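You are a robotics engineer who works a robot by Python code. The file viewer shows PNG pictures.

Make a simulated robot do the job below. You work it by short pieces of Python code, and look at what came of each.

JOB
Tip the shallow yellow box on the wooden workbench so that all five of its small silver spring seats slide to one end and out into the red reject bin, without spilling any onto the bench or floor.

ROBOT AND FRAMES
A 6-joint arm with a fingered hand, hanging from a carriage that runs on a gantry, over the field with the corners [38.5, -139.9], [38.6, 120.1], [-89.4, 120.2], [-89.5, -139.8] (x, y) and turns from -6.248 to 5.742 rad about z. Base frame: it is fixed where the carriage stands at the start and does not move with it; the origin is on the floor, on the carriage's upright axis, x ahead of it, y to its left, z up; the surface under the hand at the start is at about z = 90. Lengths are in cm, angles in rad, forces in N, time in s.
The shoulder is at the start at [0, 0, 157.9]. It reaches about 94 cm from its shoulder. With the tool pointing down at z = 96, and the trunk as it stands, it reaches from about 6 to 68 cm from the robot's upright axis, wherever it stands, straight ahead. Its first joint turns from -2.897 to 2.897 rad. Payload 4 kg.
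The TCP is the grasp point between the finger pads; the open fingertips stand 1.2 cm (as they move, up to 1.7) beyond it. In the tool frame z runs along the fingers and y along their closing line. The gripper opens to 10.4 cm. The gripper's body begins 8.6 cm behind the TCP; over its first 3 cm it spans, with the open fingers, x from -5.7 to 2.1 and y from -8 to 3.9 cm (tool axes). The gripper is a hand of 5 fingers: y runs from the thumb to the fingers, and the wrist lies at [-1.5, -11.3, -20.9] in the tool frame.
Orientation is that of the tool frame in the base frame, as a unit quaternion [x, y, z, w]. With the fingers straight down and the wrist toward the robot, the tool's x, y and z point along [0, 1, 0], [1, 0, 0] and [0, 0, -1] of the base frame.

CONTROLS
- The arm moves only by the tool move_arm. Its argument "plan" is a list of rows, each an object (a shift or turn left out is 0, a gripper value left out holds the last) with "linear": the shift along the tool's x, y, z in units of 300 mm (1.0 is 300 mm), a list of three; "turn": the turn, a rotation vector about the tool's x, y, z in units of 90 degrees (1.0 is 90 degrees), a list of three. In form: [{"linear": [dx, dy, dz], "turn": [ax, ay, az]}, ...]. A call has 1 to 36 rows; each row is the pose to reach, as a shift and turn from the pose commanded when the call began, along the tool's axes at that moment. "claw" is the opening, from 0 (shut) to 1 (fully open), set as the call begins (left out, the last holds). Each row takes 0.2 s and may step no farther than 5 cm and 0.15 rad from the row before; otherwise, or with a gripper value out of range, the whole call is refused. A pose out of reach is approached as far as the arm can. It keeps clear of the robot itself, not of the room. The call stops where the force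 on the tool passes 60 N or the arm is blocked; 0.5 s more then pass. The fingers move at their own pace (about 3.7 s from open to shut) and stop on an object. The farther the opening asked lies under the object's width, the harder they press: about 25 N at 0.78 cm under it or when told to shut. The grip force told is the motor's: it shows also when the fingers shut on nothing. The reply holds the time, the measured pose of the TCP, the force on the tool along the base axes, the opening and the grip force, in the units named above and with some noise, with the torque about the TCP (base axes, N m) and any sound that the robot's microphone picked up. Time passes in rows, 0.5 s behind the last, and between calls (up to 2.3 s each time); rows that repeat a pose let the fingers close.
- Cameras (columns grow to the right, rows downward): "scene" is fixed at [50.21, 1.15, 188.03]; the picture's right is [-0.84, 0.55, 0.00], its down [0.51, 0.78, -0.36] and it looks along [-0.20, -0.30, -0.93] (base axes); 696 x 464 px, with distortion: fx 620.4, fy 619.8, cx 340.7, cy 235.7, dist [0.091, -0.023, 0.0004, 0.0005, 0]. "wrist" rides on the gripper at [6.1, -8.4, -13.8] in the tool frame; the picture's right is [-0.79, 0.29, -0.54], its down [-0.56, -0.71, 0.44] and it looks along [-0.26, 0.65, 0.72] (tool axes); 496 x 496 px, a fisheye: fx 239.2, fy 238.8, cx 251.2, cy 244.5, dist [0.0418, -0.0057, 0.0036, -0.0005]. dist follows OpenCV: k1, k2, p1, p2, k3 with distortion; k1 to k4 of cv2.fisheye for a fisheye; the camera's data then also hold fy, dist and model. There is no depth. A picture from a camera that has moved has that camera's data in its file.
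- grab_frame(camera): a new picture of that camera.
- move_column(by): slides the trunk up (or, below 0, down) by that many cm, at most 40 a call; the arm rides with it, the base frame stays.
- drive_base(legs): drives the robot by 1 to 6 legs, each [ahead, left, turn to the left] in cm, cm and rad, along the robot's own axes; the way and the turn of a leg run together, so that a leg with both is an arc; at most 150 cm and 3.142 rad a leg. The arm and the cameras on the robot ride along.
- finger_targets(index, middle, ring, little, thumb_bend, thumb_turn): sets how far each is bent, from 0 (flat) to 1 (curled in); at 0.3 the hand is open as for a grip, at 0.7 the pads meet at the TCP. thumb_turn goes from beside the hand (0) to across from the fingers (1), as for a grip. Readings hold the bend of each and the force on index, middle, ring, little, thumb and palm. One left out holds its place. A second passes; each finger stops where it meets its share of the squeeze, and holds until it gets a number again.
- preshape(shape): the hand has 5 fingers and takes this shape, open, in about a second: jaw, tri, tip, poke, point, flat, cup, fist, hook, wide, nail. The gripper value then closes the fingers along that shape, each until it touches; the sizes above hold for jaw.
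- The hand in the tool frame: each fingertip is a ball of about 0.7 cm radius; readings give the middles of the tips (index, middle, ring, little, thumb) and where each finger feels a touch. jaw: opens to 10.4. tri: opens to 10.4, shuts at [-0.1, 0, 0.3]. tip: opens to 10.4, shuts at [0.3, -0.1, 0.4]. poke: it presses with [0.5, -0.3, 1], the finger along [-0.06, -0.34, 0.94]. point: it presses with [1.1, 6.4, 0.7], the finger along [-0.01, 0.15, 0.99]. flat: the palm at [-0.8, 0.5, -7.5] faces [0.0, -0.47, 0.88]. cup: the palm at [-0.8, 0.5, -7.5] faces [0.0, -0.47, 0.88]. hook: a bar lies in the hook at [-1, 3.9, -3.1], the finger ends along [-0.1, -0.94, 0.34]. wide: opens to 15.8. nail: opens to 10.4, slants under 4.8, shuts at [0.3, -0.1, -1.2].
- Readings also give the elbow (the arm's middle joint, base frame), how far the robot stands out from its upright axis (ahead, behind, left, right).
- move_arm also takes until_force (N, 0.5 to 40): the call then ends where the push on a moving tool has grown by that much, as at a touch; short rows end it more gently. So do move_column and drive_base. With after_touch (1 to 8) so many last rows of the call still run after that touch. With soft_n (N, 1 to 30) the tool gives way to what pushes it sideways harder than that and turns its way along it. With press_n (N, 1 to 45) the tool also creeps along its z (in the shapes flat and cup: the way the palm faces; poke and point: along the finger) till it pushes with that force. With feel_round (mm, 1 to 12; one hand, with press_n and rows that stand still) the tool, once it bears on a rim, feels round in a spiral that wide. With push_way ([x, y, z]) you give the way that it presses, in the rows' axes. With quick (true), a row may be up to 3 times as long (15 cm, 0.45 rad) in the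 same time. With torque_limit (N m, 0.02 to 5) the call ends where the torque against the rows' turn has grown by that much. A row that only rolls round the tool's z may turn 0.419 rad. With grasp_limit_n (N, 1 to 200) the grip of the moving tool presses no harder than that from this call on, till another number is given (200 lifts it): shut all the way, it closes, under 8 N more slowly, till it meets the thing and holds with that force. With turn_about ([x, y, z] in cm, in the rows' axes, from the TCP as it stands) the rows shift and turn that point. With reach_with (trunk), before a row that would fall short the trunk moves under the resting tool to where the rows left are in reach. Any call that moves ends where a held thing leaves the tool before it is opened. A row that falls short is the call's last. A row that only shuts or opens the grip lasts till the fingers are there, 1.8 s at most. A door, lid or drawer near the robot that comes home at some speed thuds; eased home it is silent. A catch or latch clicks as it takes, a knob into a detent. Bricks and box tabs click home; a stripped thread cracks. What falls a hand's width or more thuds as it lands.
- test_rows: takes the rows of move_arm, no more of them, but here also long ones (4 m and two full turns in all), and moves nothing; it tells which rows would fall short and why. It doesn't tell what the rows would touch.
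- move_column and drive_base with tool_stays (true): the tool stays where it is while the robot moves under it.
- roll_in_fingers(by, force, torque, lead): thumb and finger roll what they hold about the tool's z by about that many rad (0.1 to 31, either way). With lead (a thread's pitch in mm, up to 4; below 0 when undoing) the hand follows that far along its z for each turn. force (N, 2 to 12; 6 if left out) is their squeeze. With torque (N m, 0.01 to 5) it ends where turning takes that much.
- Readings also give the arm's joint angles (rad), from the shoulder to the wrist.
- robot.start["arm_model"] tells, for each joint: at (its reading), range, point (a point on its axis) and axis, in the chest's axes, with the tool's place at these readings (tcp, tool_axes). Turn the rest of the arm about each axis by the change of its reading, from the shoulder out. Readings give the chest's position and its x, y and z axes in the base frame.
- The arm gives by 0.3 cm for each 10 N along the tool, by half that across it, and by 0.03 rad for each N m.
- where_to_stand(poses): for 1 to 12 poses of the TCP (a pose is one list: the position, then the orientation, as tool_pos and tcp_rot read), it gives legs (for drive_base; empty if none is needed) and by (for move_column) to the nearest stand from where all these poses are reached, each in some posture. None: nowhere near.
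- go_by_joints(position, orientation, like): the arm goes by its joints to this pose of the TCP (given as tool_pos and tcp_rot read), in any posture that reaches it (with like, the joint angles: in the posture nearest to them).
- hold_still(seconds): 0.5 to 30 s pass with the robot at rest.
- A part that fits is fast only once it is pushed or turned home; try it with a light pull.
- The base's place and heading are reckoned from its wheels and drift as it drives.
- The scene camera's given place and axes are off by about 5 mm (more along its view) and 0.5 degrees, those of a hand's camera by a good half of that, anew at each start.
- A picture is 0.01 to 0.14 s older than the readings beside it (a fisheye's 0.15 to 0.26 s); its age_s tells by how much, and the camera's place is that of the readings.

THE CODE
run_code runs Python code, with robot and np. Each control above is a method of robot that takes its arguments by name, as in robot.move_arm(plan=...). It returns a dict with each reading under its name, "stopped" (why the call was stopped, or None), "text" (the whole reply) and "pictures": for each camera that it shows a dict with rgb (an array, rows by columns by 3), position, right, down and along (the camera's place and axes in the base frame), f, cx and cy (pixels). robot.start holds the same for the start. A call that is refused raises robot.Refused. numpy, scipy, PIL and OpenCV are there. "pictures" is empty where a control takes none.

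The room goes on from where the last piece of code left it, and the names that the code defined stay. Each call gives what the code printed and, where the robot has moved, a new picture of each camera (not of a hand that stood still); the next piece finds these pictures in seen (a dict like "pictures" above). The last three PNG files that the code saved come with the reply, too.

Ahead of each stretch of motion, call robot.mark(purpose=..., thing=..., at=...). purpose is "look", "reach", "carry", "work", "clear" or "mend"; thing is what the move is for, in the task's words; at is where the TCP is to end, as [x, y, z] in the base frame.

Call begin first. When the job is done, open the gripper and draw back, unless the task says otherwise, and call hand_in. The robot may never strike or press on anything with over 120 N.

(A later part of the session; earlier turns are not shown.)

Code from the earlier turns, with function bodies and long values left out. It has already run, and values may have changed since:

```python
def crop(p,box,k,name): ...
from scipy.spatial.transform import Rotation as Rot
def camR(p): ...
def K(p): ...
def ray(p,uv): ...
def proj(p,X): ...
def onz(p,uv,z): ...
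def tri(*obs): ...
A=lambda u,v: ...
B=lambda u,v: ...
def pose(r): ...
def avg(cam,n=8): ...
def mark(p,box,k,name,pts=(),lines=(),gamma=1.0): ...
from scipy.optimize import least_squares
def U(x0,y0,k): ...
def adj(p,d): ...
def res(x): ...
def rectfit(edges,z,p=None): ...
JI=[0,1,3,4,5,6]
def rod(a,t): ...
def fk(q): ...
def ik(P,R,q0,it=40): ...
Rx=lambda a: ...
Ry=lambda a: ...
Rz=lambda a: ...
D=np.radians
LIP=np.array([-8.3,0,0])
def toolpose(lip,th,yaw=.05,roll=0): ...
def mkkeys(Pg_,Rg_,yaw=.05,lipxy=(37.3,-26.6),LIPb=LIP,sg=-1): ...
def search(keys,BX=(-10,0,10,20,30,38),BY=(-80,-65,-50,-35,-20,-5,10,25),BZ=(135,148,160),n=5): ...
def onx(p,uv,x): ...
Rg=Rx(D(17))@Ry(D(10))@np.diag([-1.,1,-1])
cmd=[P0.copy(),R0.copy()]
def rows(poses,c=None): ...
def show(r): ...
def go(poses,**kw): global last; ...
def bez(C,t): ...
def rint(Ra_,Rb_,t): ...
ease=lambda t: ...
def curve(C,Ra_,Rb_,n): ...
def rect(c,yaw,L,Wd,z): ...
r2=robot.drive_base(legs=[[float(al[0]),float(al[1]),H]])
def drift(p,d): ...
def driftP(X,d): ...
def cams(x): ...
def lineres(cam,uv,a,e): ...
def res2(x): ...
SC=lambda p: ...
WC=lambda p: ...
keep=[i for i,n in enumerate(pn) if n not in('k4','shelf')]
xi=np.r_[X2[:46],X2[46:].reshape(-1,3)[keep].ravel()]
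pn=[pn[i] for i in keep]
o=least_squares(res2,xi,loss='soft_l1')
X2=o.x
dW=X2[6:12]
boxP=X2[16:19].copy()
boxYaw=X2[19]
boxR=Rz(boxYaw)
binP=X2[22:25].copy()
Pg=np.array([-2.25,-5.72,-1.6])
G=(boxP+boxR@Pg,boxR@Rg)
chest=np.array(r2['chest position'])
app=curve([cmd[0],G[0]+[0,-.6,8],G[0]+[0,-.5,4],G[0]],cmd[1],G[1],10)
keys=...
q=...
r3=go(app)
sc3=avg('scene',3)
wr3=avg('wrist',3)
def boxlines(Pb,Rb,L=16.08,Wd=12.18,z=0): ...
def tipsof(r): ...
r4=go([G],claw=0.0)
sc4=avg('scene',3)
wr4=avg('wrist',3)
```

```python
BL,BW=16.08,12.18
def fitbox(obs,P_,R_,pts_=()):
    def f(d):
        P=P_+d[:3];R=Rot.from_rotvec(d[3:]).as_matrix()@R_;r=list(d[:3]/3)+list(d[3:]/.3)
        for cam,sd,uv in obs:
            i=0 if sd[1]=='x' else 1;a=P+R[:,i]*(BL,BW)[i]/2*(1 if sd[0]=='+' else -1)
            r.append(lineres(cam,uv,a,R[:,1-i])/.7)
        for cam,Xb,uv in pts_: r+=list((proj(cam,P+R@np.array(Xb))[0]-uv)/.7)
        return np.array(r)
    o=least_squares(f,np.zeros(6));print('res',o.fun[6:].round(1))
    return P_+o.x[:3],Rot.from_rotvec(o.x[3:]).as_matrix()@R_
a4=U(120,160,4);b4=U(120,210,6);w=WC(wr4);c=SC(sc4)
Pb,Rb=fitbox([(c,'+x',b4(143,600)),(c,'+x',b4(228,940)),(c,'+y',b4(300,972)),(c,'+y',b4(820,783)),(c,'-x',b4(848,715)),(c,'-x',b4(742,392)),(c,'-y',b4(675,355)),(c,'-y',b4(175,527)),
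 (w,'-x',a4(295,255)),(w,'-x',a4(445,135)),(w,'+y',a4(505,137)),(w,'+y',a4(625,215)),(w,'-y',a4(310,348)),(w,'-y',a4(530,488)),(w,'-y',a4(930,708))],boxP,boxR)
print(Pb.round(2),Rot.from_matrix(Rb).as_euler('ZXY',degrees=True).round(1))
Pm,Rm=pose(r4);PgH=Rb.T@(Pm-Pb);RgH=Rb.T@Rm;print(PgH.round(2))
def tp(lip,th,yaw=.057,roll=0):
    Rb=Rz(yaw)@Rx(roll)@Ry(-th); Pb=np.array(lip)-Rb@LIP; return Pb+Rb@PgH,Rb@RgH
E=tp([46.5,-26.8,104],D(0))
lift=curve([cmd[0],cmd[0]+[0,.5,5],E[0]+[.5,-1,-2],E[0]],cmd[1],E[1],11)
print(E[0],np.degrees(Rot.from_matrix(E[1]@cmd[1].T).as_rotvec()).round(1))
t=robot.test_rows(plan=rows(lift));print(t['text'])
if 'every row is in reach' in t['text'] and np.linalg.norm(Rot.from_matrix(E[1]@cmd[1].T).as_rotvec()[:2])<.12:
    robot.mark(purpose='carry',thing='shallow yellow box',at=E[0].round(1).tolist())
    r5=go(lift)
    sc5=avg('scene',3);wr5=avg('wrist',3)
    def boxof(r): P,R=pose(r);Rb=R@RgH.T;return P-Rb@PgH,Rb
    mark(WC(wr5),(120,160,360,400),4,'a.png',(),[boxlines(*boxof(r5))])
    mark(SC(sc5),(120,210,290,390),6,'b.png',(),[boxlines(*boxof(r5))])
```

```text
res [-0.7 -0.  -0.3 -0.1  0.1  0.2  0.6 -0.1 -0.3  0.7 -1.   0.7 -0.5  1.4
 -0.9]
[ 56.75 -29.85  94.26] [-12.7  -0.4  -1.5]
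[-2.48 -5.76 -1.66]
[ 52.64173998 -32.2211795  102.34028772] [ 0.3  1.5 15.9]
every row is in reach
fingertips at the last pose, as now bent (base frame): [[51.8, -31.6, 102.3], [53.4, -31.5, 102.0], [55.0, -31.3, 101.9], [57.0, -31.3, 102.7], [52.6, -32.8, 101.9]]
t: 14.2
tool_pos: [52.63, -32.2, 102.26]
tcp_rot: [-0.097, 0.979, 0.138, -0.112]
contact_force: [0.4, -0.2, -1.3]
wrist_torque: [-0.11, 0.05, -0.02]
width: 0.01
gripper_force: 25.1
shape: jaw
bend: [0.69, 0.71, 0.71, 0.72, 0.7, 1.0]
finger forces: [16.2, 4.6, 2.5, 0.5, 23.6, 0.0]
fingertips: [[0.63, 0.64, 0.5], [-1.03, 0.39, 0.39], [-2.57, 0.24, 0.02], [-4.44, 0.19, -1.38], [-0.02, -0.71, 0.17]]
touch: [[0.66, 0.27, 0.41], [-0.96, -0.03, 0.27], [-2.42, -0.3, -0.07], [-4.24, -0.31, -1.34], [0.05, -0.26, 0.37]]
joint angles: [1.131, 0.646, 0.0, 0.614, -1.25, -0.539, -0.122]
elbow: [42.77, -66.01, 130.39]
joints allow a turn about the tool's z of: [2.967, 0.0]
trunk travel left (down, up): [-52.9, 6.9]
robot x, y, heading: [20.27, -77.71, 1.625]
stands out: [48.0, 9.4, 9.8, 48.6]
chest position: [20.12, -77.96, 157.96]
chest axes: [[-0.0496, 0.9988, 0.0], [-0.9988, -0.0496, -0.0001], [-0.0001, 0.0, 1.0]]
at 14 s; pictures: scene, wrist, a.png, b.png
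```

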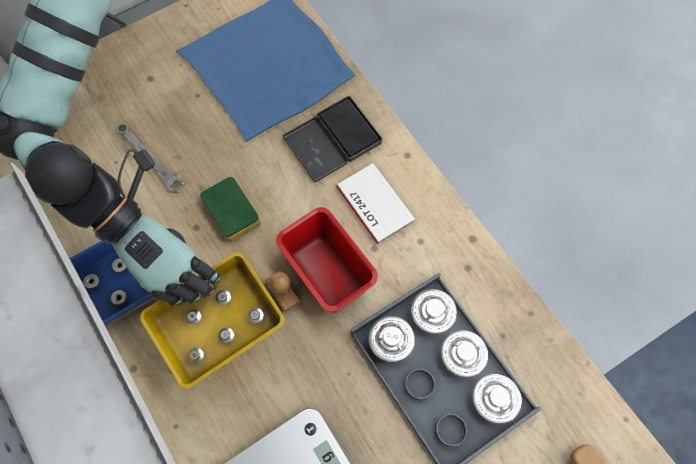

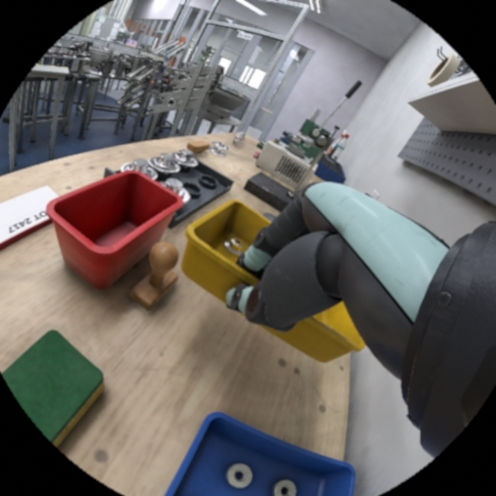

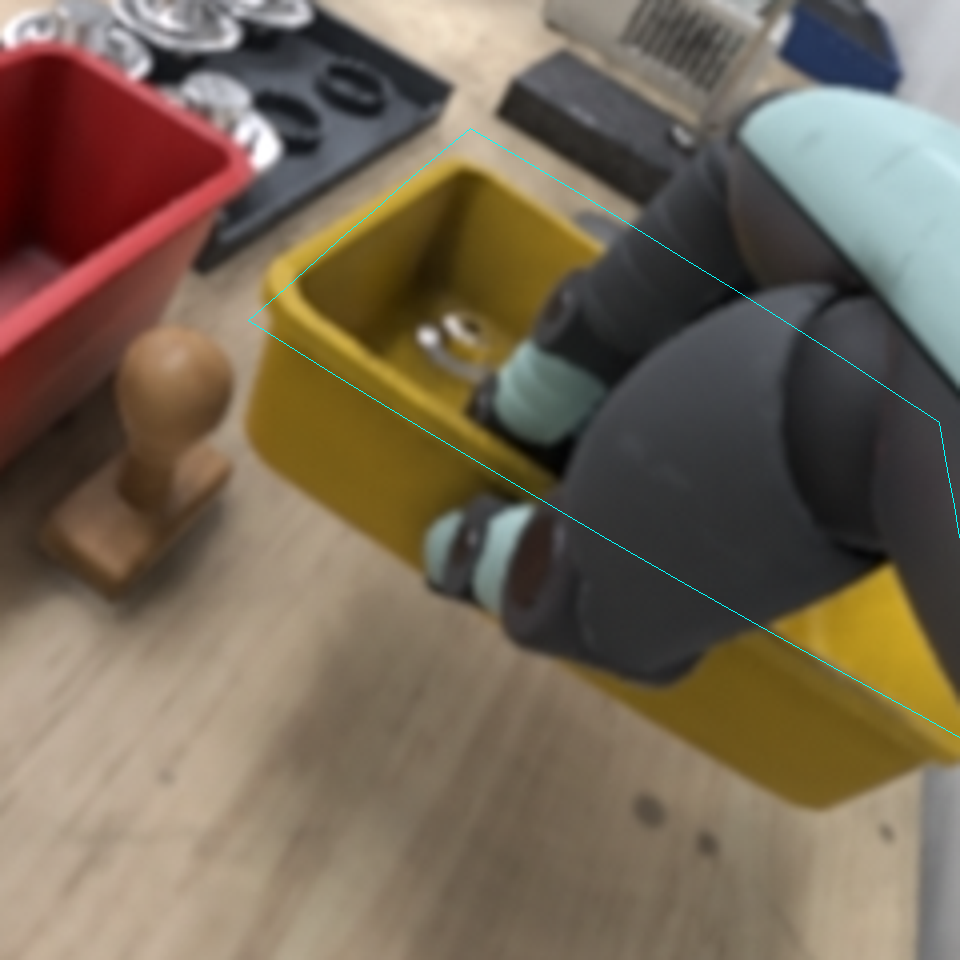

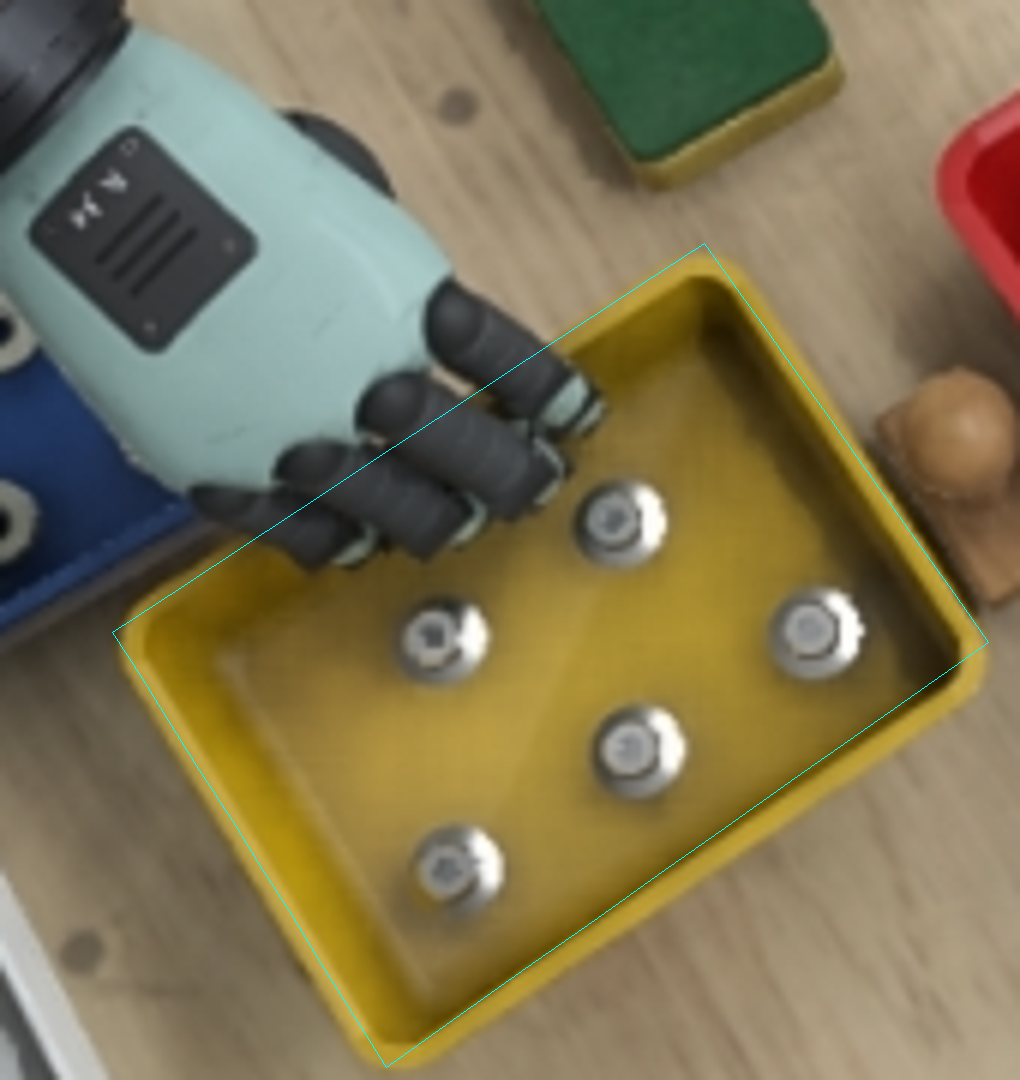

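```python
w=WC(wr5);c=SC(sc5)
Pb,Rb=fitbox([(c,'+x',b4(147,680)),(c,'+x',b4(362,1025)),(c,'+y',b4(445,1042)),(c,'+y',b4(945,702)),(c,'-x',b4(960,615)),(c,'-x',b4(745,297)),(c,'-y',b4(668,278)),(c,'-y',b4(160,603)),
 (w,'-x',a4(315,252)),(w,'-x',a4(440,175)),(w,'+y',a4(495,178)),(w,'+y',a4(595,250)),(w,'-y',a4(320,325)),(w,'-y',a4(535,472)),(w,'-y',a4(930,712))],*boxof(r5))
print(Pb.round(2),Rot.from_matrix(Rb).as_euler('ZXY',degrees=True).round(1))
Pm,Rm=pose(r5);PgH0,RgH0=PgH.copy(),RgH.copy();PgH=Rb.T@(Pm-Pb);RgH=Rb.T@Rm;print(PgH.round(2))
print(((tipsof(r5)-Pb)@Rb).round(2))
def report(keys,r):
    q=np.array(r['joint angles'])[JI]-[1.62,0,0,0,0,0]
    for p,r_ in keys:
        q,e,sv=ik(p-chest,r_,q);Ps=fk(q)[2]+chest
        print(p.round(1),q.round(2),round(e,4),round(sv,2),'J5',Ps[3].round(0),'wrist',Ps[4].round(0),'cam',(p+r_@np.array([6.1,-8.4,-13.8])).round(1))
keys=[cmd]+[tp([xx,-26.6,z],D(t)) for xx,z,t in((42,104,8),(38,103.5,25),(37.3,102,45),(37.3,101,60),(37.3,100,75),(37.3,99.5,90),(37.3,99.3,105),(37.3,99.3,120))]
report(keys,r5)
```

```text
res [ 0.1  0.   0.1  0.  -0.1  0.3 -0.1 -0.1 -0.5  0.4 -1.1  1.  -0.5  1.2
 -0.7]
[ 54.81 -26.12 103.33] [ 1.9 -7.8  1.4]
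[-2.33 -5.8  -1.93]
[[-3.13 -5.17 -2.03]
 [-1.47 -5.08 -2.27]
 [ 0.12 -5.03 -2.21]
 [ 2.23 -5.21 -1.24]
 [-2.25 -6.37 -2.38]]
[ 52.6 -32.2 102.3] [-0.49  0.65  0.6  -1.25 -0.53 -0.14] 0.0001 0.15 J5 [ 62. -56. 119.] wrist [ 61. -48. 118.] cam [ 51.6 -45.  113.9]
[ 48.5 -32.  102.9] [-0.52  0.4   1.05 -1.26 -0.49 -0.13] 0.0 0.29 J5 [ 57. -57. 118.] wrist [ 55. -50. 118.] cam [ 46.2 -46.3 112.4]
[ 44.5 -32.  104.3] [-0.64  0.15  1.5  -1.08 -0.6  -0.25] 0.0001 0.41 J5 [ 48. -58. 120.] wrist [ 47. -50. 120.] cam [ 39.6 -46.5 112.4]
[ 43.2 -32.1 104.9] [-0.81 -0.03  1.71 -0.69 -0.63 -0.66] 0.0 0.31 J5 [ 39. -58. 119.] wrist [ 40. -50. 120.] cam [ 35.9 -46.6 110.5]
[ 42.3 -32.1 105.2] [-0.99 -0.13  1.77 -0.33 -0.54 -1.01] 0.0 0.28 J5 [ 33. -58. 118.] wrist [ 35. -50. 119.] cam [ 33.8 -46.8 108.6]
[ 41.  -32.2 105.3] [-1.21 -0.18  1.74  0.01 -0.36 -1.3 ] 0.0 0.28 J5 [ 28. -58. 116.] wrist [ 31. -51. 116.] cam [ 32.  -46.9 106.1]
[ 39.6 -32.3 105.5] [-1.41 -0.2   1.66  0.28 -0.15 -1.52] 0.0 0.29 J5 [ 23. -58. 114.] wrist [ 27. -51. 113.] cam [ 30.6 -46.9 103.7]
[ 38.  -32.4 105.6] [-1.58 -0.18  1.51  0.5   0.08 -1.67] 0.0 0.29 J5 [ 20. -58. 111.] wrist [ 24. -51. 109.] cam [ 29.8 -47.  101.3]
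[ 36.3 -32.5 105.4] [-1.7  -0.12  1.3   0.68  0.32 -1.76] 0.0 0.25 J5 [ 17. -57. 107.] wrist [ 22. -51. 105.] cam [ 29.5 -47.   99. ]
at 14 s; pictures: none, as the robot has not moved
```

```python
lip0=Pb+Rb@LIP;y0,ro0,p0=Rot.from_matrix(Rb).as_euler('ZXY')
n=20;tip1=[]
corn=np.array([[a*7.4,b*5.5,-3.9] for a in(-1,1) for b in(-1,1)])
for i in range(n):
    t=(i+1)/n;a=ease(min(1,t/.62));b=ease(min(1,t/.35));th=-p0+(D(60)+p0)*ease(t)
    z=lip0[2]+.4*b+(100.8-lip0[2]-.4)*ease(t)**1.8
    lip=[lip0[0]+(37.4-lip0[0])*a,lip0[1]+(-26.55-lip0[1])*a,z];yw=y0+(.04-y0)*a;ro=ro0*(1-b)
    tip1.append(tp(lip,th,yw,ro))
    R_=Rz(yw)@Rx(ro)@Ry(-th);print(np.round(lip,1),round(np.degrees(th)),((corn-LIP)@R_.T+lip)[:,2].min().round(1))
t=robot.test_rows(plan=rows(tip1));print(t['text'])
if 'every row is in reach' in t['text']:
    robot.mark(purpose='work',thing='tip the shallow yellow box over the red reject bin',at=tip1[-1][0].round(1).tolist())
    r6=go(tip1)
    sc6=avg('scene',3);wr6=avg('wrist',3)
    binL=boxlines(binP,Rz(.057),9.2,14.76)
    mark(WC(wr6),(120,160,360,400),4,'a.png',(),[boxlines(*boxof(r6)),binL])
    mark(SC(sc6),(220,150,390,330),6,'b.png',(),[boxlines(*boxof(r6)),binL])
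```

```text
[ 46.3 -26.4 103.6] -1 98.7
[ 45.9 -26.4 103.6] 0 99.1
[ 45.2 -26.4 103.7] 2 99.4
[ 44.3 -26.4 103.7] 5 99.6
[ 43.3 -26.4 103.7] 8 99.9
[ 42.2 -26.5 103.7] 12 100.0
[ 41.1 -26.5 103.6] 16 100.1
[ 40.  -26.5 103.5] 20 100.1
[ 39.1 -26.5 103.3] 25 100.1
[ 38.3 -26.5 103. ] 29 100.1
[ 37.7 -26.5 102.8] 34 100.0
[ 37.4 -26.5 102.5] 38 100.0
[ 37.4 -26.6 102.2] 43 99.9
[ 37.4 -26.6 101.9] 47 99.9
[ 37.4 -26.6 101.6] 50 99.8
[ 37.4 -26.6 101.4] 54 99.8
[ 37.4 -26.6 101.1] 56 99.7
[ 37.4 -26.6 101. ] 58 99.7
[ 37.4 -26.6 100.8] 60 99.6
[ 37.4 -26.6 100.8] 60 99.6
every row is in reach
fingertips at the last pose, as now bent (base frame): [[41.9, -31.5, 104.3], [42.9, -31.3, 105.6], [43.7, -31.3, 107.0], [43.9, -31.4, 109.2], [42.7, -32.6, 104.8]]
t: 18.4
tool_pos: [42.31, -32.09, 105.09]
tcp_rot: [-0.198, 0.883, 0.137, 0.402]
contact_force: [-0.1, -0.9, -1.3]
wrist_torque: [-0.09, 0.0, -0.01]
width: 0.01
gripper_force: 25.2
shape: jaw
bend: [0.7, 0.71, 0.71, 0.72, 0.7, 1.0]
finger forces: [15.3, 4.6, 3.1, 1.5, 24.1, 0.0]
fingertips: [[0.62, 0.61, 0.41], [-1.03, 0.39, 0.39], [-2.59, 0.2, 0.05], [-4.44, 0.19, -1.38], [-0.02, -0.71, 0.17]]
touch: [[0.75, 0.23, 0.33], [-0.82, -0.15, 0.31], [-2.44, -0.34, -0.09], [-4.33, -0.21, -1.46], [-0.08, -0.17, 0.32]]
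joint angles: [0.6, -0.126, 0.0, 1.766, -0.279, -0.545, -1.016]
elbow: [19.17, -78.54, 119.85]
joints allow a turn about the tool's z of: [1.92, -1.571]
trunk travel left (down, up): [-52.9, 6.9]
robot x, y, heading: [20.27, -77.71, 1.625]
stands out: [48.3, 9.9, 9.9, 27.0]
chest position: [20.1, -77.96, 157.96]
chest axes: [[-0.0496, 0.9988, 0.0], [-0.9988, -0.0496, 0.0001], [0.0001, 0.0, 1.0]]
at 18 s; pictures: scene, wrist, a.png, b.png
```

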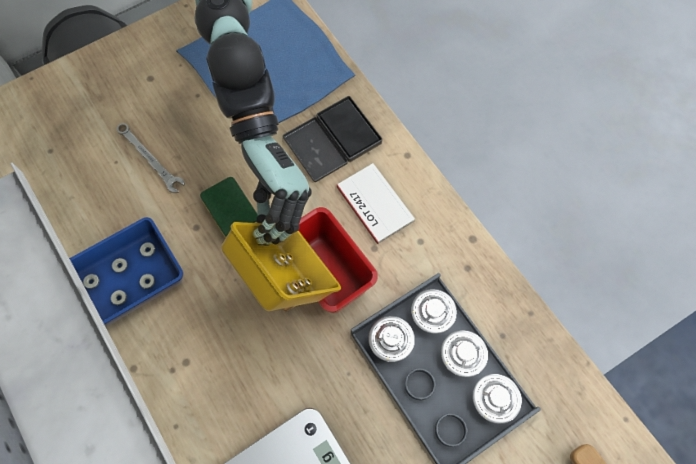

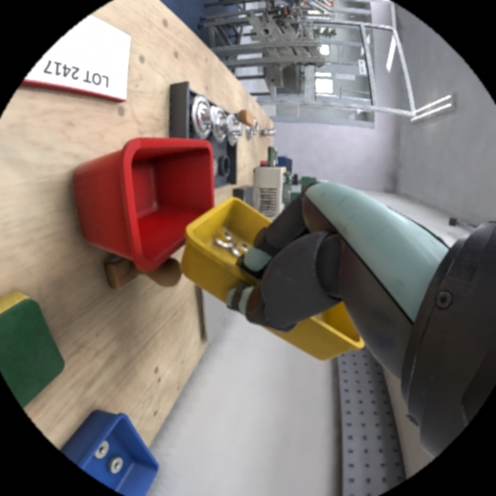

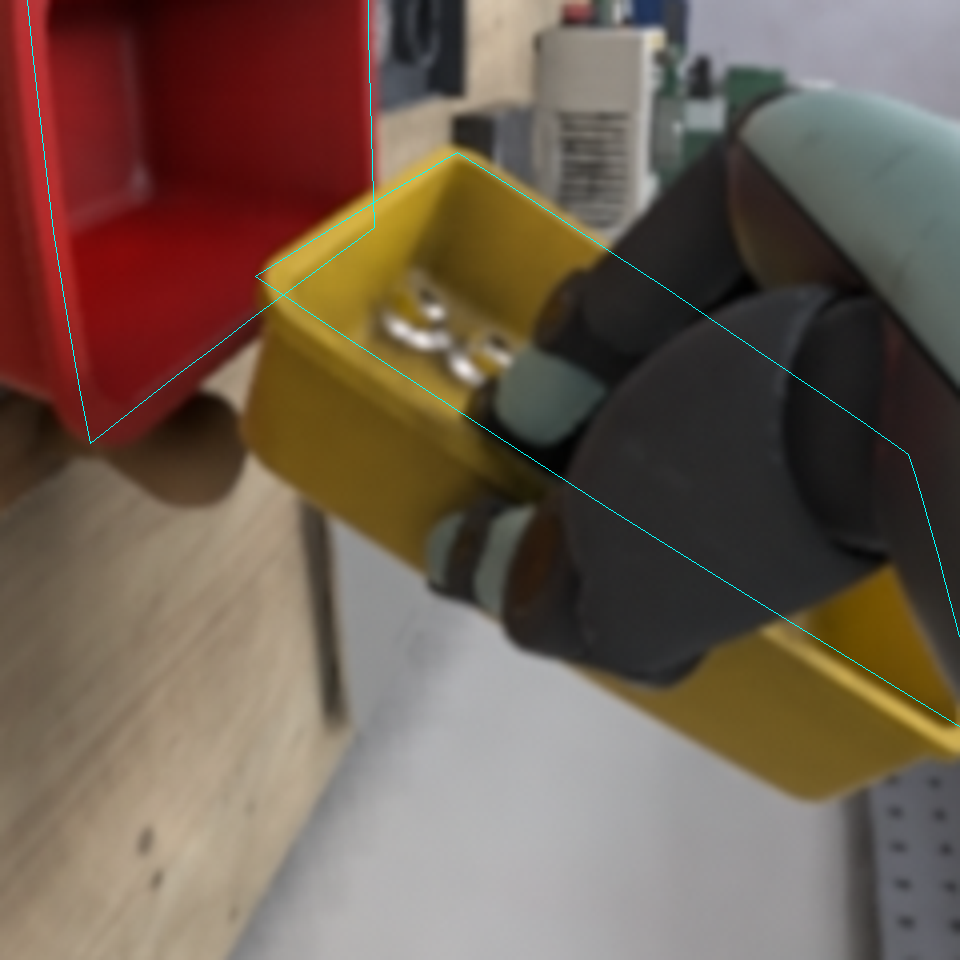

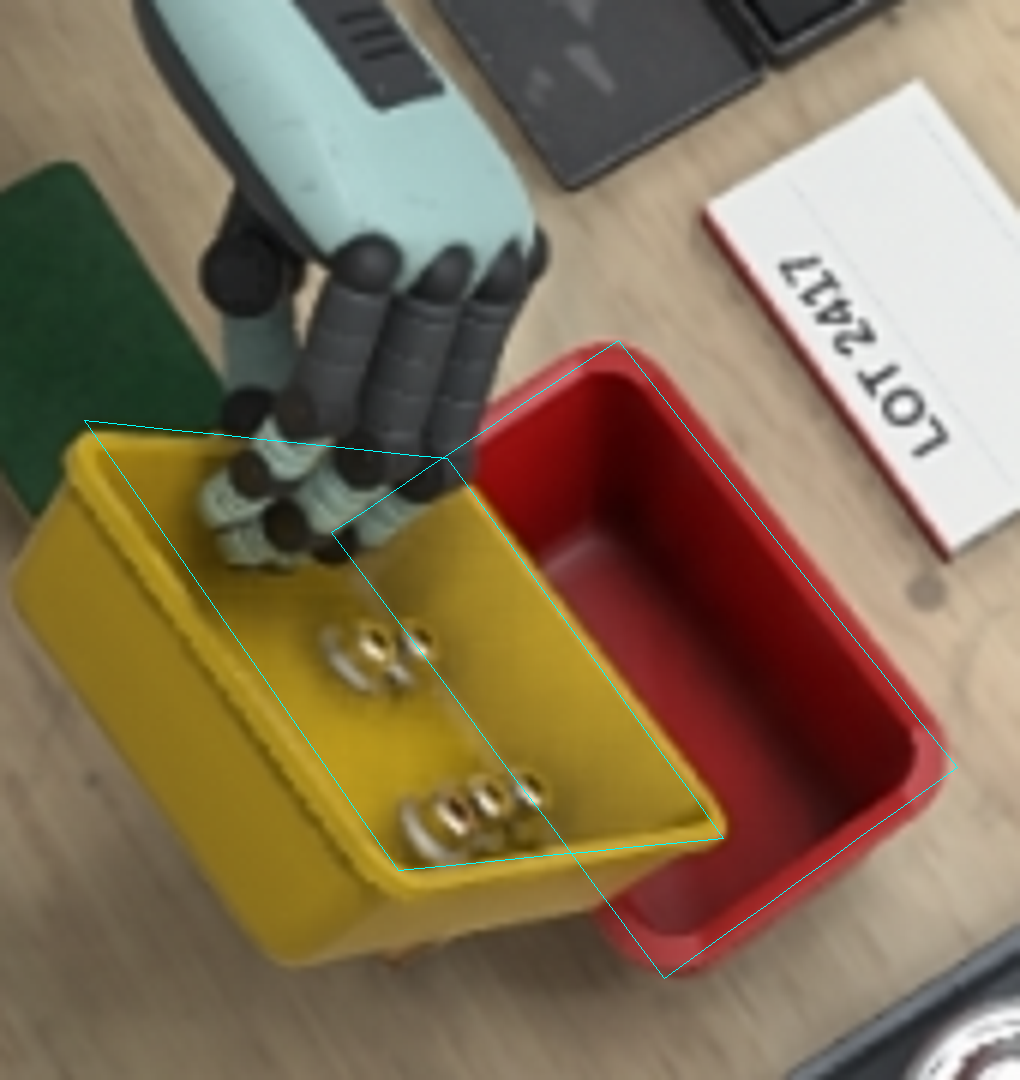

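```python
b6=U(220,150,6);w=WC(wr6);c=SC(sc6)
Pb,Rb=fitbox([(c,'+x',b6(108,500)),(c,'+x',b6(365,850)),(c,'+y',b6(440,876)),(c,'+y',b6(680,835)),(c,'-x',b6(695,788)),(c,'-x',b6(490,520)),(c,'-y',b6(115,441)),(c,'-y',b6(220,447)),
 (w,'-x',a4(310,247)),(w,'-x',a4(430,160)),(w,'+y',a4(485,165)),(w,'+y',a4(595,247)),(w,'-y',a4(320,328)),(w,'-y',a4(535,477)),(w,'-y',a4(930,717)),(w,'-y',a4(785,635))],*boxof(r6))
print(Pb.round(2),Rot.from_matrix(Rb).as_euler('ZXY',degrees=True).round(1),'lip',[(Pb+Rb@(LIP+[0,k,0])).round(2) for k in(-6,0,6)])
Pm,Rm=pose(r6);PgH5,RgH5=PgH.copy(),RgH.copy();PgH=Rb.T@(Pm-Pb);RgH=Rb.T@Rm;print(PgH.round(2))
lip0=Pb+Rb@LIP;y0,ro0,p0=Rot.from_matrix(Rb).as_euler('ZXY')
n=28;tip2=[]
for i in range(n):
    t=(i+1)/n;a=ease(min(1,t/.25));b=ease(min(1,t/.33));th=-p0+(D(118)+p0)*ease(t)
    lip=np.array([lip0[0]+(38-lip0[0])*a,lip0[1]+(-26.55-lip0[1])*a,lip0[2]+(98.9-lip0[2])*b]);yw=y0+(.05-y0)*a;ro=ro0*(1-a)
    tip2.append(tp(lip,th,yw,ro))
    R_=Rz(yw)@Rx(ro)@Ry(-th)
    if i<12: print(np.round(lip,1),round(np.degrees(th)),((corn-LIP)@R_.T+lip)[:,2].min().round(1))
report(tip2[3::6],r6)
print(robot.test_rows(plan=rows(tip2))['text'])
```

```text
res [ 1.   0.7  1.  -0.3  0.   0.2  0.4 -0.5 -0.3 -0.4 -1.2  1.  -0.4  1.1
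 -1.9  0.4]
[ 41.74 -26.32 107.97] [  3.4  -1.6 -58.3] lip [array([ 37.76, -32.76, 101.08]), array([ 37.4 , -26.77, 100.91]), array([ 37.04, -20.78, 100.75])]
[-2.47 -5.72 -1.78]
[ 37.4 -26.8 100.8] 59 99.4
[ 37.5 -26.7 100.7] 59 99.3
[ 37.6 -26.7 100.4] 60 99.2
[ 37.8 -26.6 100.1] 62 99.0
[ 37.9 -26.6  99.8] 63 98.8
[ 38.  -26.6  99.5] 65 98.7
[ 38.  -26.6  99.2] 68 98.5
[ 38.  -26.6  99. ] 70 98.5
[ 38.  -26.6  98.9] 73 98.6
[ 38.  -26.6  98.9] 76 98.8
[ 38.  -26.6  98.9] 79 99.0
[ 38.  -26.6  98.9] 82 99.2
[ 42.4 -32.1 104.4] [-1.05 -0.14  1.73 -0.21 -0.47 -1.09] 0.0 0.29 J5 [ 32. -58. 117.] wrist [ 34. -50. 117.] cam [ 33.3 -46.5 107.1]
[ 41.5 -32.1 104.1] [-1.24 -0.18  1.67  0.07 -0.26 -1.33] 0.0 0.29 J5 [ 27. -58. 115.] wrist [ 30. -51. 114.] cam [ 32.  -46.6 104.1]
[ 39.6 -32.2 104.9] [-1.47 -0.18  1.55  0.37  0.01 -1.56] 0.0 0.29 J5 [ 22. -58. 112.] wrist [ 26. -51. 110.] cam [ 30.7 -46.6 101.6]
[ 37.9 -32.3 105. ] [-1.62 -0.13  1.35  0.58  0.27 -1.69] 0.0 0.27 J5 [ 19. -57. 108.] wrist [ 23. -51. 106.] cam [ 30.3 -46.6  99.2]
[ 37.1 -32.3 104.9] [-1.67 -0.1   1.24  0.66  0.38 -1.73] 0.0 0.24 J5 [ 18. -57. 107.] wrist [ 22. -51. 104.] cam [ 30.3 -46.6  98.1]
every row is in reach
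fingertips at the last pose, as now bent (base frame): [[37.4, -31.6, 104.3], [36.9, -31.5, 105.8], [36.1, -31.6, 107.3], [34.3, -31.9, 108.5], [37.5, -32.8, 105.2]]
at 18 s; pictures: scene, wrist
```

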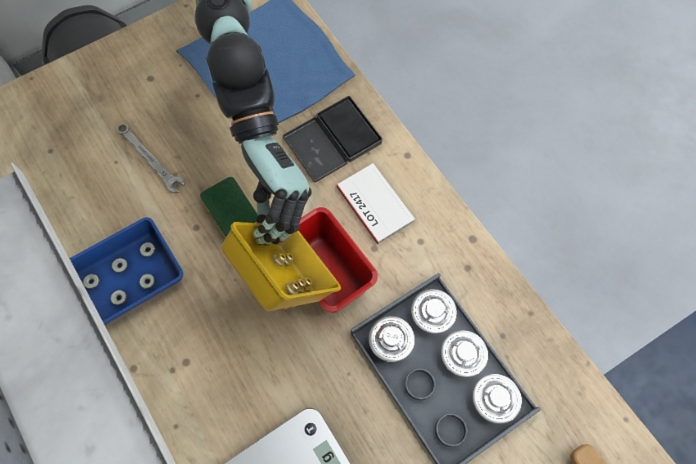

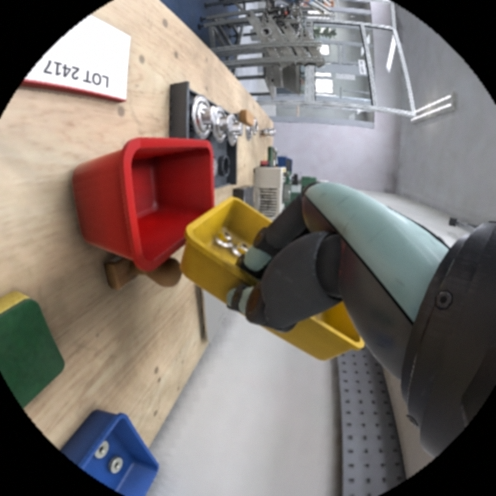

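```python
tip2=[]
for i in range(n):
    t=(i+1)/n;a=ease(min(1,t/.25));b=ease(min(1,t/.38));th=-p0+(D(118)+p0)*ease(t)
    lip=np.array([lip0[0]+(38-lip0[0])*a,lip0[1]+(-26.6-lip0[1])*a,lip0[2]+(98.9-lip0[2])*b]);yw=y0+(.05-y0)*a;ro=ro0*(1-a)
    tip2.append(tp(lip,th,yw,ro))
robot.mark(purpose='work',thing='tip the five spring seats out into the red reject bin',at=tip2[-1][0].round(1).tolist())
r7=go(tip2)
sc7=avg('scene',3);wr7=avg('wrist',3)
mark(WC(wr7),(100,110,380,390),4,'a.png',gamma=.7)
mark(SC(sc7),(240,150,410,330),6,'b.png',gamma=.7)
```

```text
t: 24.4
tool_pos: [37.04, -32.34, 104.94]
tcp_rot: [-0.226, 0.562, 0.058, 0.793]
contact_force: [0.2, -0.4, -0.9]
wrist_torque: [-0.05, -0.02, 0.0]
width: 0.01
gripper_force: 25.0
shape: jaw
bend: [0.7, 0.71, 0.71, 0.72, 0.7, 1.0]
finger forces: [14.0, 4.0, 3.4, 0.6, 21.8, 0.1]
fingertips: [[0.59, 0.4, 0.44], [-1.03, 0.39, 0.39], [-2.62, 0.17, 0.05], [-4.44, 0.19, -1.38], [-0.02, -0.71, 0.17]]
touch: [[0.61, 0.13, 0.38], [-0.89, -0.07, 0.27], [-2.47, -0.21, -0.05], [-4.33, -0.26, -1.32], [-0.06, -0.34, 0.24]]
joint angles: [-0.045, -0.101, 0.0, 1.253, 0.653, 0.375, -1.726]
elbow: [20.15, -77.89, 119.96]
joints allow a turn about the tool's z of: [0.524, -1.571]
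trunk travel left (down, up): [-52.9, 6.9]
robot x, y, heading: [20.27, -77.71, 1.625]
stands out: [48.2, 9.4, 9.4, 21.0]
chest position: [20.11, -77.97, 157.96]
chest axes: [[-0.0496, 0.9988, 0.0], [-0.9988, -0.0496, 0.0], [0.0, 0.0001, 1.0]]
at 24 s; pictures: scene, wrist, a.png, b.png
```

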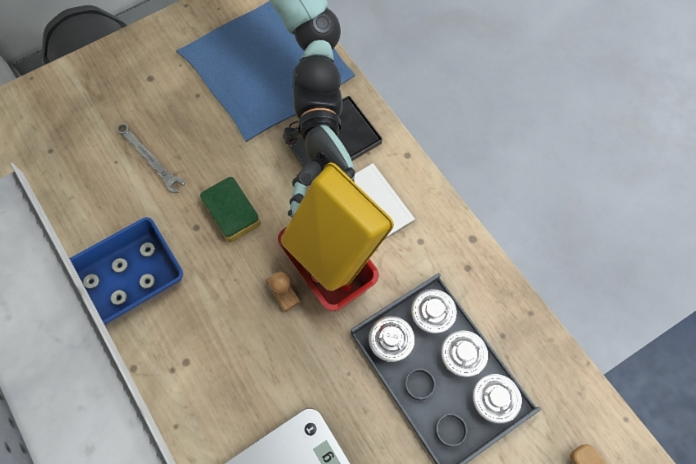

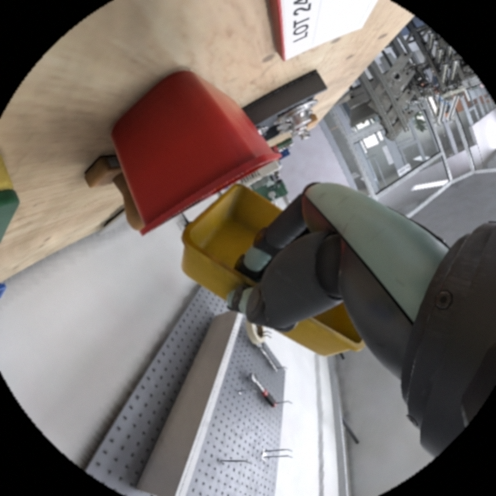

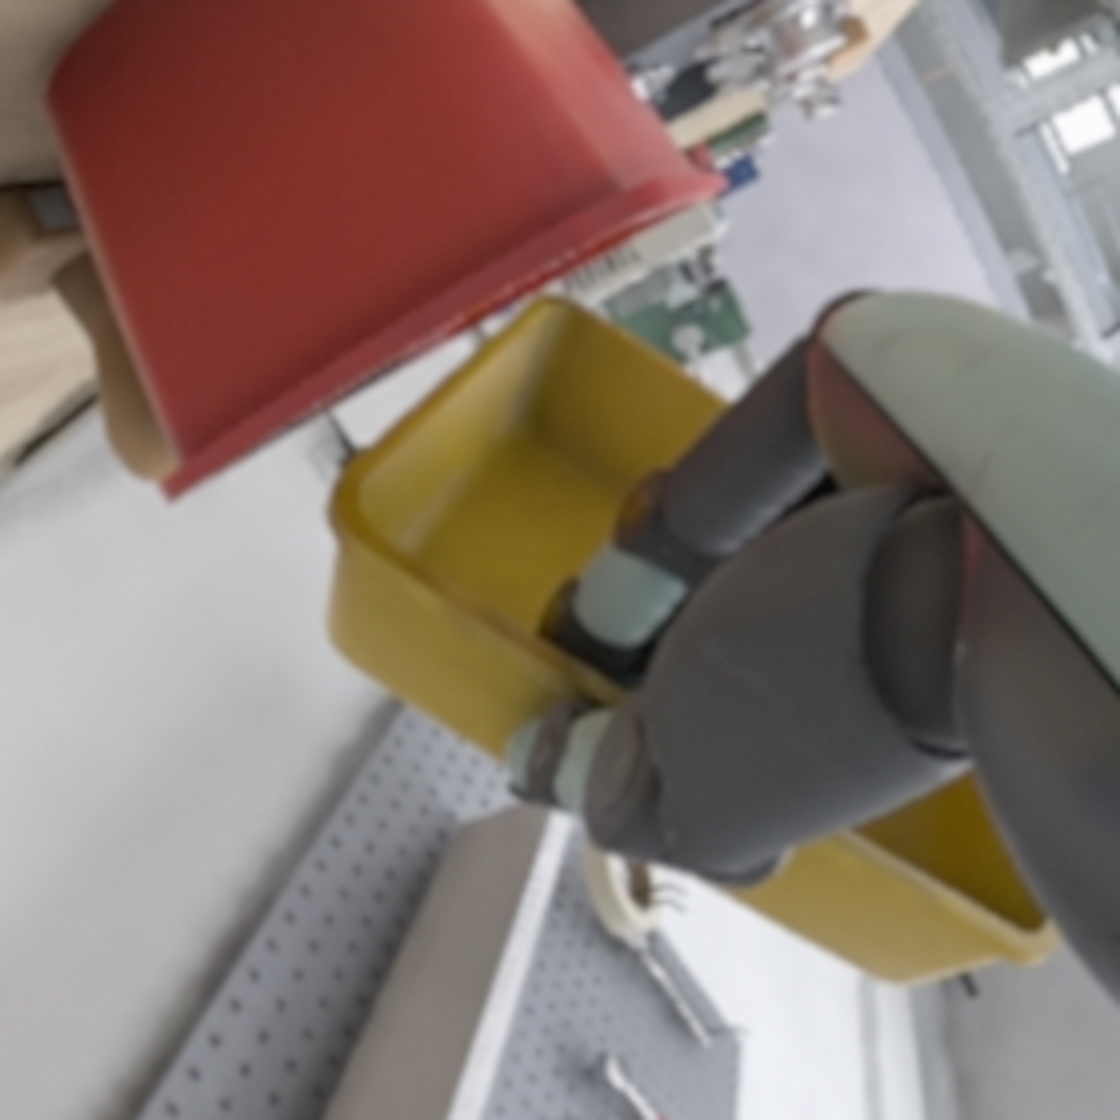

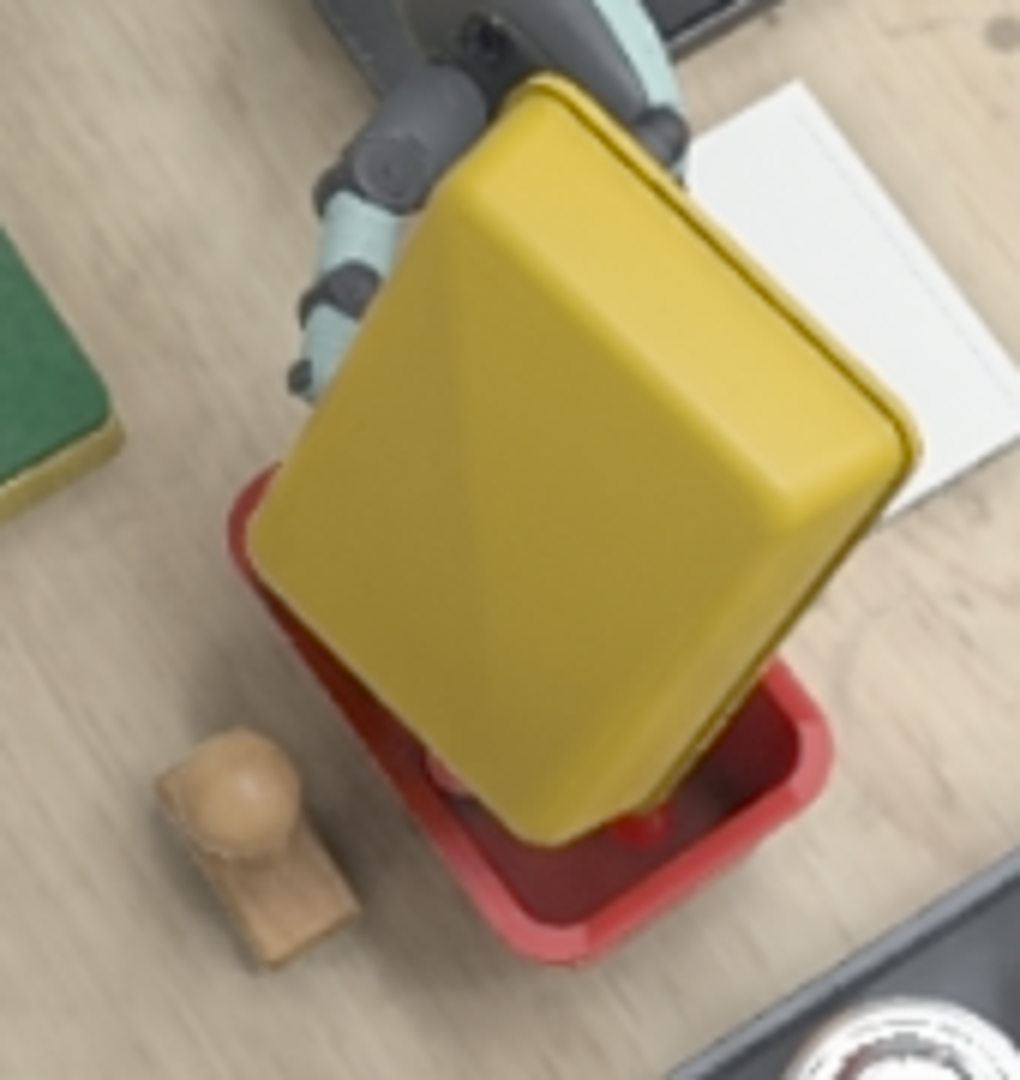

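```python
a7=U(100,110,4);b7=U(240,150,6);w=WC(wr7);c=SC(sc7)
Pb,Rb=fitbox([(c,'+x',b7(580,98)),(c,'+x',b7(895,405)),(c,'+y',b7(895,498)),(c,'+y',b7(675,790)),
 (w,'-x',a7(380,440)),(w,'-x',a7(520,320)),(w,'+y',a7(590,320)),(w,'+y',a7(715,402)),(w,'-y',a7(390,560)),(w,'-y',a7(600,692)),(w,'-y',a7(860,842)),(w,'-y',a7(1010,925))],*boxof(r7))
print(Pb.round(2),'lip',[(Pb+Rb@(LIP+[0,k,0])).round(2) for k in(-6,0,6)])
Pm,Rm=pose(r7);PgH6,RgH6=PgH.copy(),RgH.copy();PgH=Rb.T@(Pm-Pb);RgH=Rb.T@Rm;print(PgH.round(2),np.degrees(Rot.from_matrix(RgH0@RgH.T).as_rotvec()).round(1))
homeP=np.array([55.9,-29.0,boxP[2]]);homeR=Rz(-.12)
lip0=Pb+Rb@LIP;lipE=homeP+homeR@LIP+[0,0,2.5]
C=[lip0,lip0+[0,0,7],[43,-27,106],lipE+[.6,0,8],lipE]
n=22;back=[]
for i in range(n):
    t=(i+1)/n;u=min(1,t/.88)
    a=.5*ease(u)+.5*u
    R_=rint(Rb,homeR,a);lip=bez(C,.5*ease(t)+.5*t);P_=lip-R_@LIP;back.append((P_+R_@PgH,R_@RgH))
rim=np.concatenate([np.linspace(binL[i],binL[i+1],15) for i in range(4)])
def bd(X,P_,R_):
    l=(np.atleast_2d(X)-P_)@R_+[0,0,1.95];return np.linalg.norm(np.maximum(np.abs(l)-[8.3,6.4,1.95],0),axis=1).min()
pr=cmd
for p,r in back:
    o_=[]
    for pg,rg in((PgH,RgH),(PgH5,RgH5)):
        R_=r@rg.T;P_=p-R_@pg;o_+=[round(bd(rim,P_,R_),1),round(bd([43.87,-27.7,96.35],P_,R_)-1.35,1)]
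    print(p.round(1),o_,round(Rot.from_matrix(r@pr[1].T).magnitude(),3));pr=(p,r)
print(robot.test_rows(plan=rows(back))['text'])
```

```text
res [-1.8  0.1  0.6  1.  -0.6 -0.2 -0.7  1.1 -0.2  0.7  0.3  0.2]
[ 33.28 -26.94 105.73] lip [array([ 38.76, -32.5 ,  99.11]), array([ 37.5 , -26.66,  98.59]), array([ 36.24, -20.81,  98.08])]
[-2.41 -5.98 -1.53] [3.7 0.3 0.1]
[ 37.4 -32.3 105.7] [np.float64(1.5), np.float64(4.1), np.float64(1.9), np.float64(4.1)] 0.068
[ 37.9 -32.3 106.4] [np.float64(2.2), np.float64(4.5), np.float64(2.5), np.float64(4.4)] 0.079
[ 38.6 -32.3 107.2] [np.float64(3.0), np.float64(4.8), np.float64(3.2), np.float64(4.8)] 0.092
[ 39.4 -32.4 107.9] [np.float64(3.8), np.float64(5.0), np.float64(3.9), np.float64(5.0)] 0.104
[ 40.4 -32.4 108.5] [np.float64(4.7), np.float64(5.2), np.float64(4.6), np.float64(5.2)] 0.114
[ 41.6 -32.5 108.9] [np.float64(5.1), np.float64(5.3), np.float64(5.0), np.float64(5.3)] 0.122
[ 42.8 -32.6 109.1] [np.float64(5.5), np.float64(5.3), np.float64(5.4), np.float64(5.3)] 0.129
[ 44.1 -32.7 109.1] [np.float64(5.8), np.float64(5.2), np.float64(5.7), np.float64(5.2)] 0.133
[ 45.5 -32.8 108.8] [np.float64(5.9), np.float64(5.1), np.float64(5.8), np.float64(5.0)] 0.136
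[ 46.8 -33.  108.3] [np.float64(6.1), np.float64(4.8), np.float64(5.9), np.float64(4.7)] 0.137
[ 48.1 -33.2 107.6] [np.float64(6.1), np.float64(4.6), np.float64(6.0), np.float64(4.4)] 0.137
[ 49.2 -33.4 106.7] [np.float64(6.2), np.float64(4.2), np.float64(6.0), np.float64(4.1)] 0.135
[ 50.2 -33.6 105.7] [np.float64(6.2), np.float64(3.9), np.float64(6.0), np.float64(3.8)] 0.13
[ 51.1 -33.8 104.5] [np.float64(6.1), np.float64(3.5), np.float64(6.0), np.float64(3.4)] 0.125
[ 51.8 -34.  103.2] [np.float64(6.1), np.float64(3.2), np.float64(6.0), np.float64(3.1)] 0.117
[ 52.2 -34.2 101.8] [np.float64(6.0), np.float64(2.9), np.float64(5.9), np.float64(2.8)] 0.108
[ 52.6 -34.4 100.4] [np.float64(6.0), np.float64(2.6), np.float64(5.9), np.float64(2.7)] 0.097
[ 52.7 -34.5  99. ] [np.float64(6.0), np.float64(2.5), np.float64(5.9), np.float64(2.5)] 0.084
[ 52.8 -34.6  97.7] [np.float64(6.0), np.float64(2.4), np.float64(5.9), np.float64(2.5)] 0.069
[ 52.8 -34.6  96.6] [np.float64(6.0), np.float64(2.5), np.float64(6.0), np.float64(2.5)] 0.021
[ 52.8 -34.6  95.7] [np.float64(6.1), np.float64(2.5), np.float64(6.0), np.float64(2.6)] 0.0
[ 52.8 -34.6  94.9] [np.float64(6.2), np.float64(2.4), np.float64(6.0), np.float64(2.6)] 0.0
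every row is in reach
fingertips at the last pose, as now bent (base frame): [[52.1, -34.0, 94.8], [53.6, -34.1, 94.5], [55.3, -34.3, 94.5], [57.3, -34.5, 95.4], [52.7, -35.2, 94.6]]
at 24 s; pictures: scene, wrist
```

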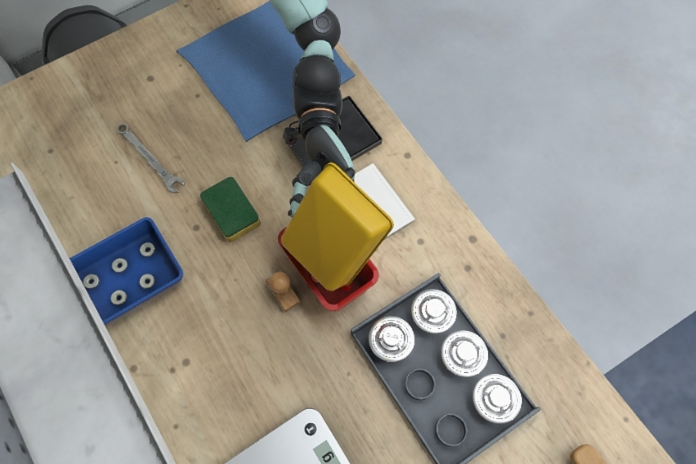

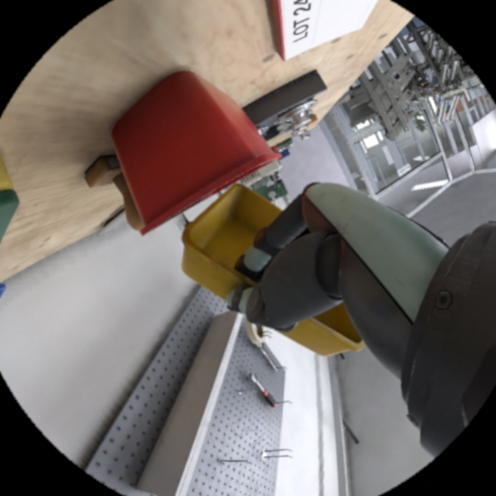

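```python
RgE=rint(RgH0,RgH5,.3);PgE=.7*PgH0+.3*PgH5
back=[]
for i in range(n):
    t=(i+1)/n;u=min(1,t/.88);a=.5*ease(u)+.5*u
    R_=rint(Rb,homeR,a);lip=bez(C,.5*ease(t)+.5*t);P_=lip-R_@LIP;back.append((P_+R_@(PgH+(PgE-PgH)*a),R_@rint(RgH,RgE,a)))
PgH,RgH=PgE,RgE
t=robot.test_rows(plan=rows(back+[(back[-1][0]-[0,0,2.7],back[-1][1])]));print(t['text'])
if 'every row is in reach' in t['text']:
    robot.mark(purpose='carry',thing='shallow yellow box',at=(back[-1][0]-[0,0,2.5]).round(1).tolist())
    r8=go(back)
    sc8=avg('scene',6);wr8=avg('wrist',3)
    mark(WC(wr8),(120,160,360,400),4,'a.png',(),[boxlines(*boxof(r8))])
    mark(SC(sc8),(120,210,290,390),6,'b.png',(),[boxlines(*boxof(r8))])
    mark(sc8,(255,190,395,325),8,'c.png',gamma=.7)
```

```text
would fall short: row 23 (row 23: the arm can't take that pose from this posture; short by 1.4 cm and 0.0 rad; the last pose is in reach with the trunk moved by -5.0 cm; with reach_with the robot looks for a place from which the rows are in reach)
fingertips at the last pose, as now bent (base frame): [[52.1, -33.8, 91.9], [53.6, -33.8, 91.6], [55.3, -34.0, 91.6], [57.3, -34.3, 92.5], [52.7, -35.0, 91.6]]
at 24 s; pictures: scene, wrist
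```

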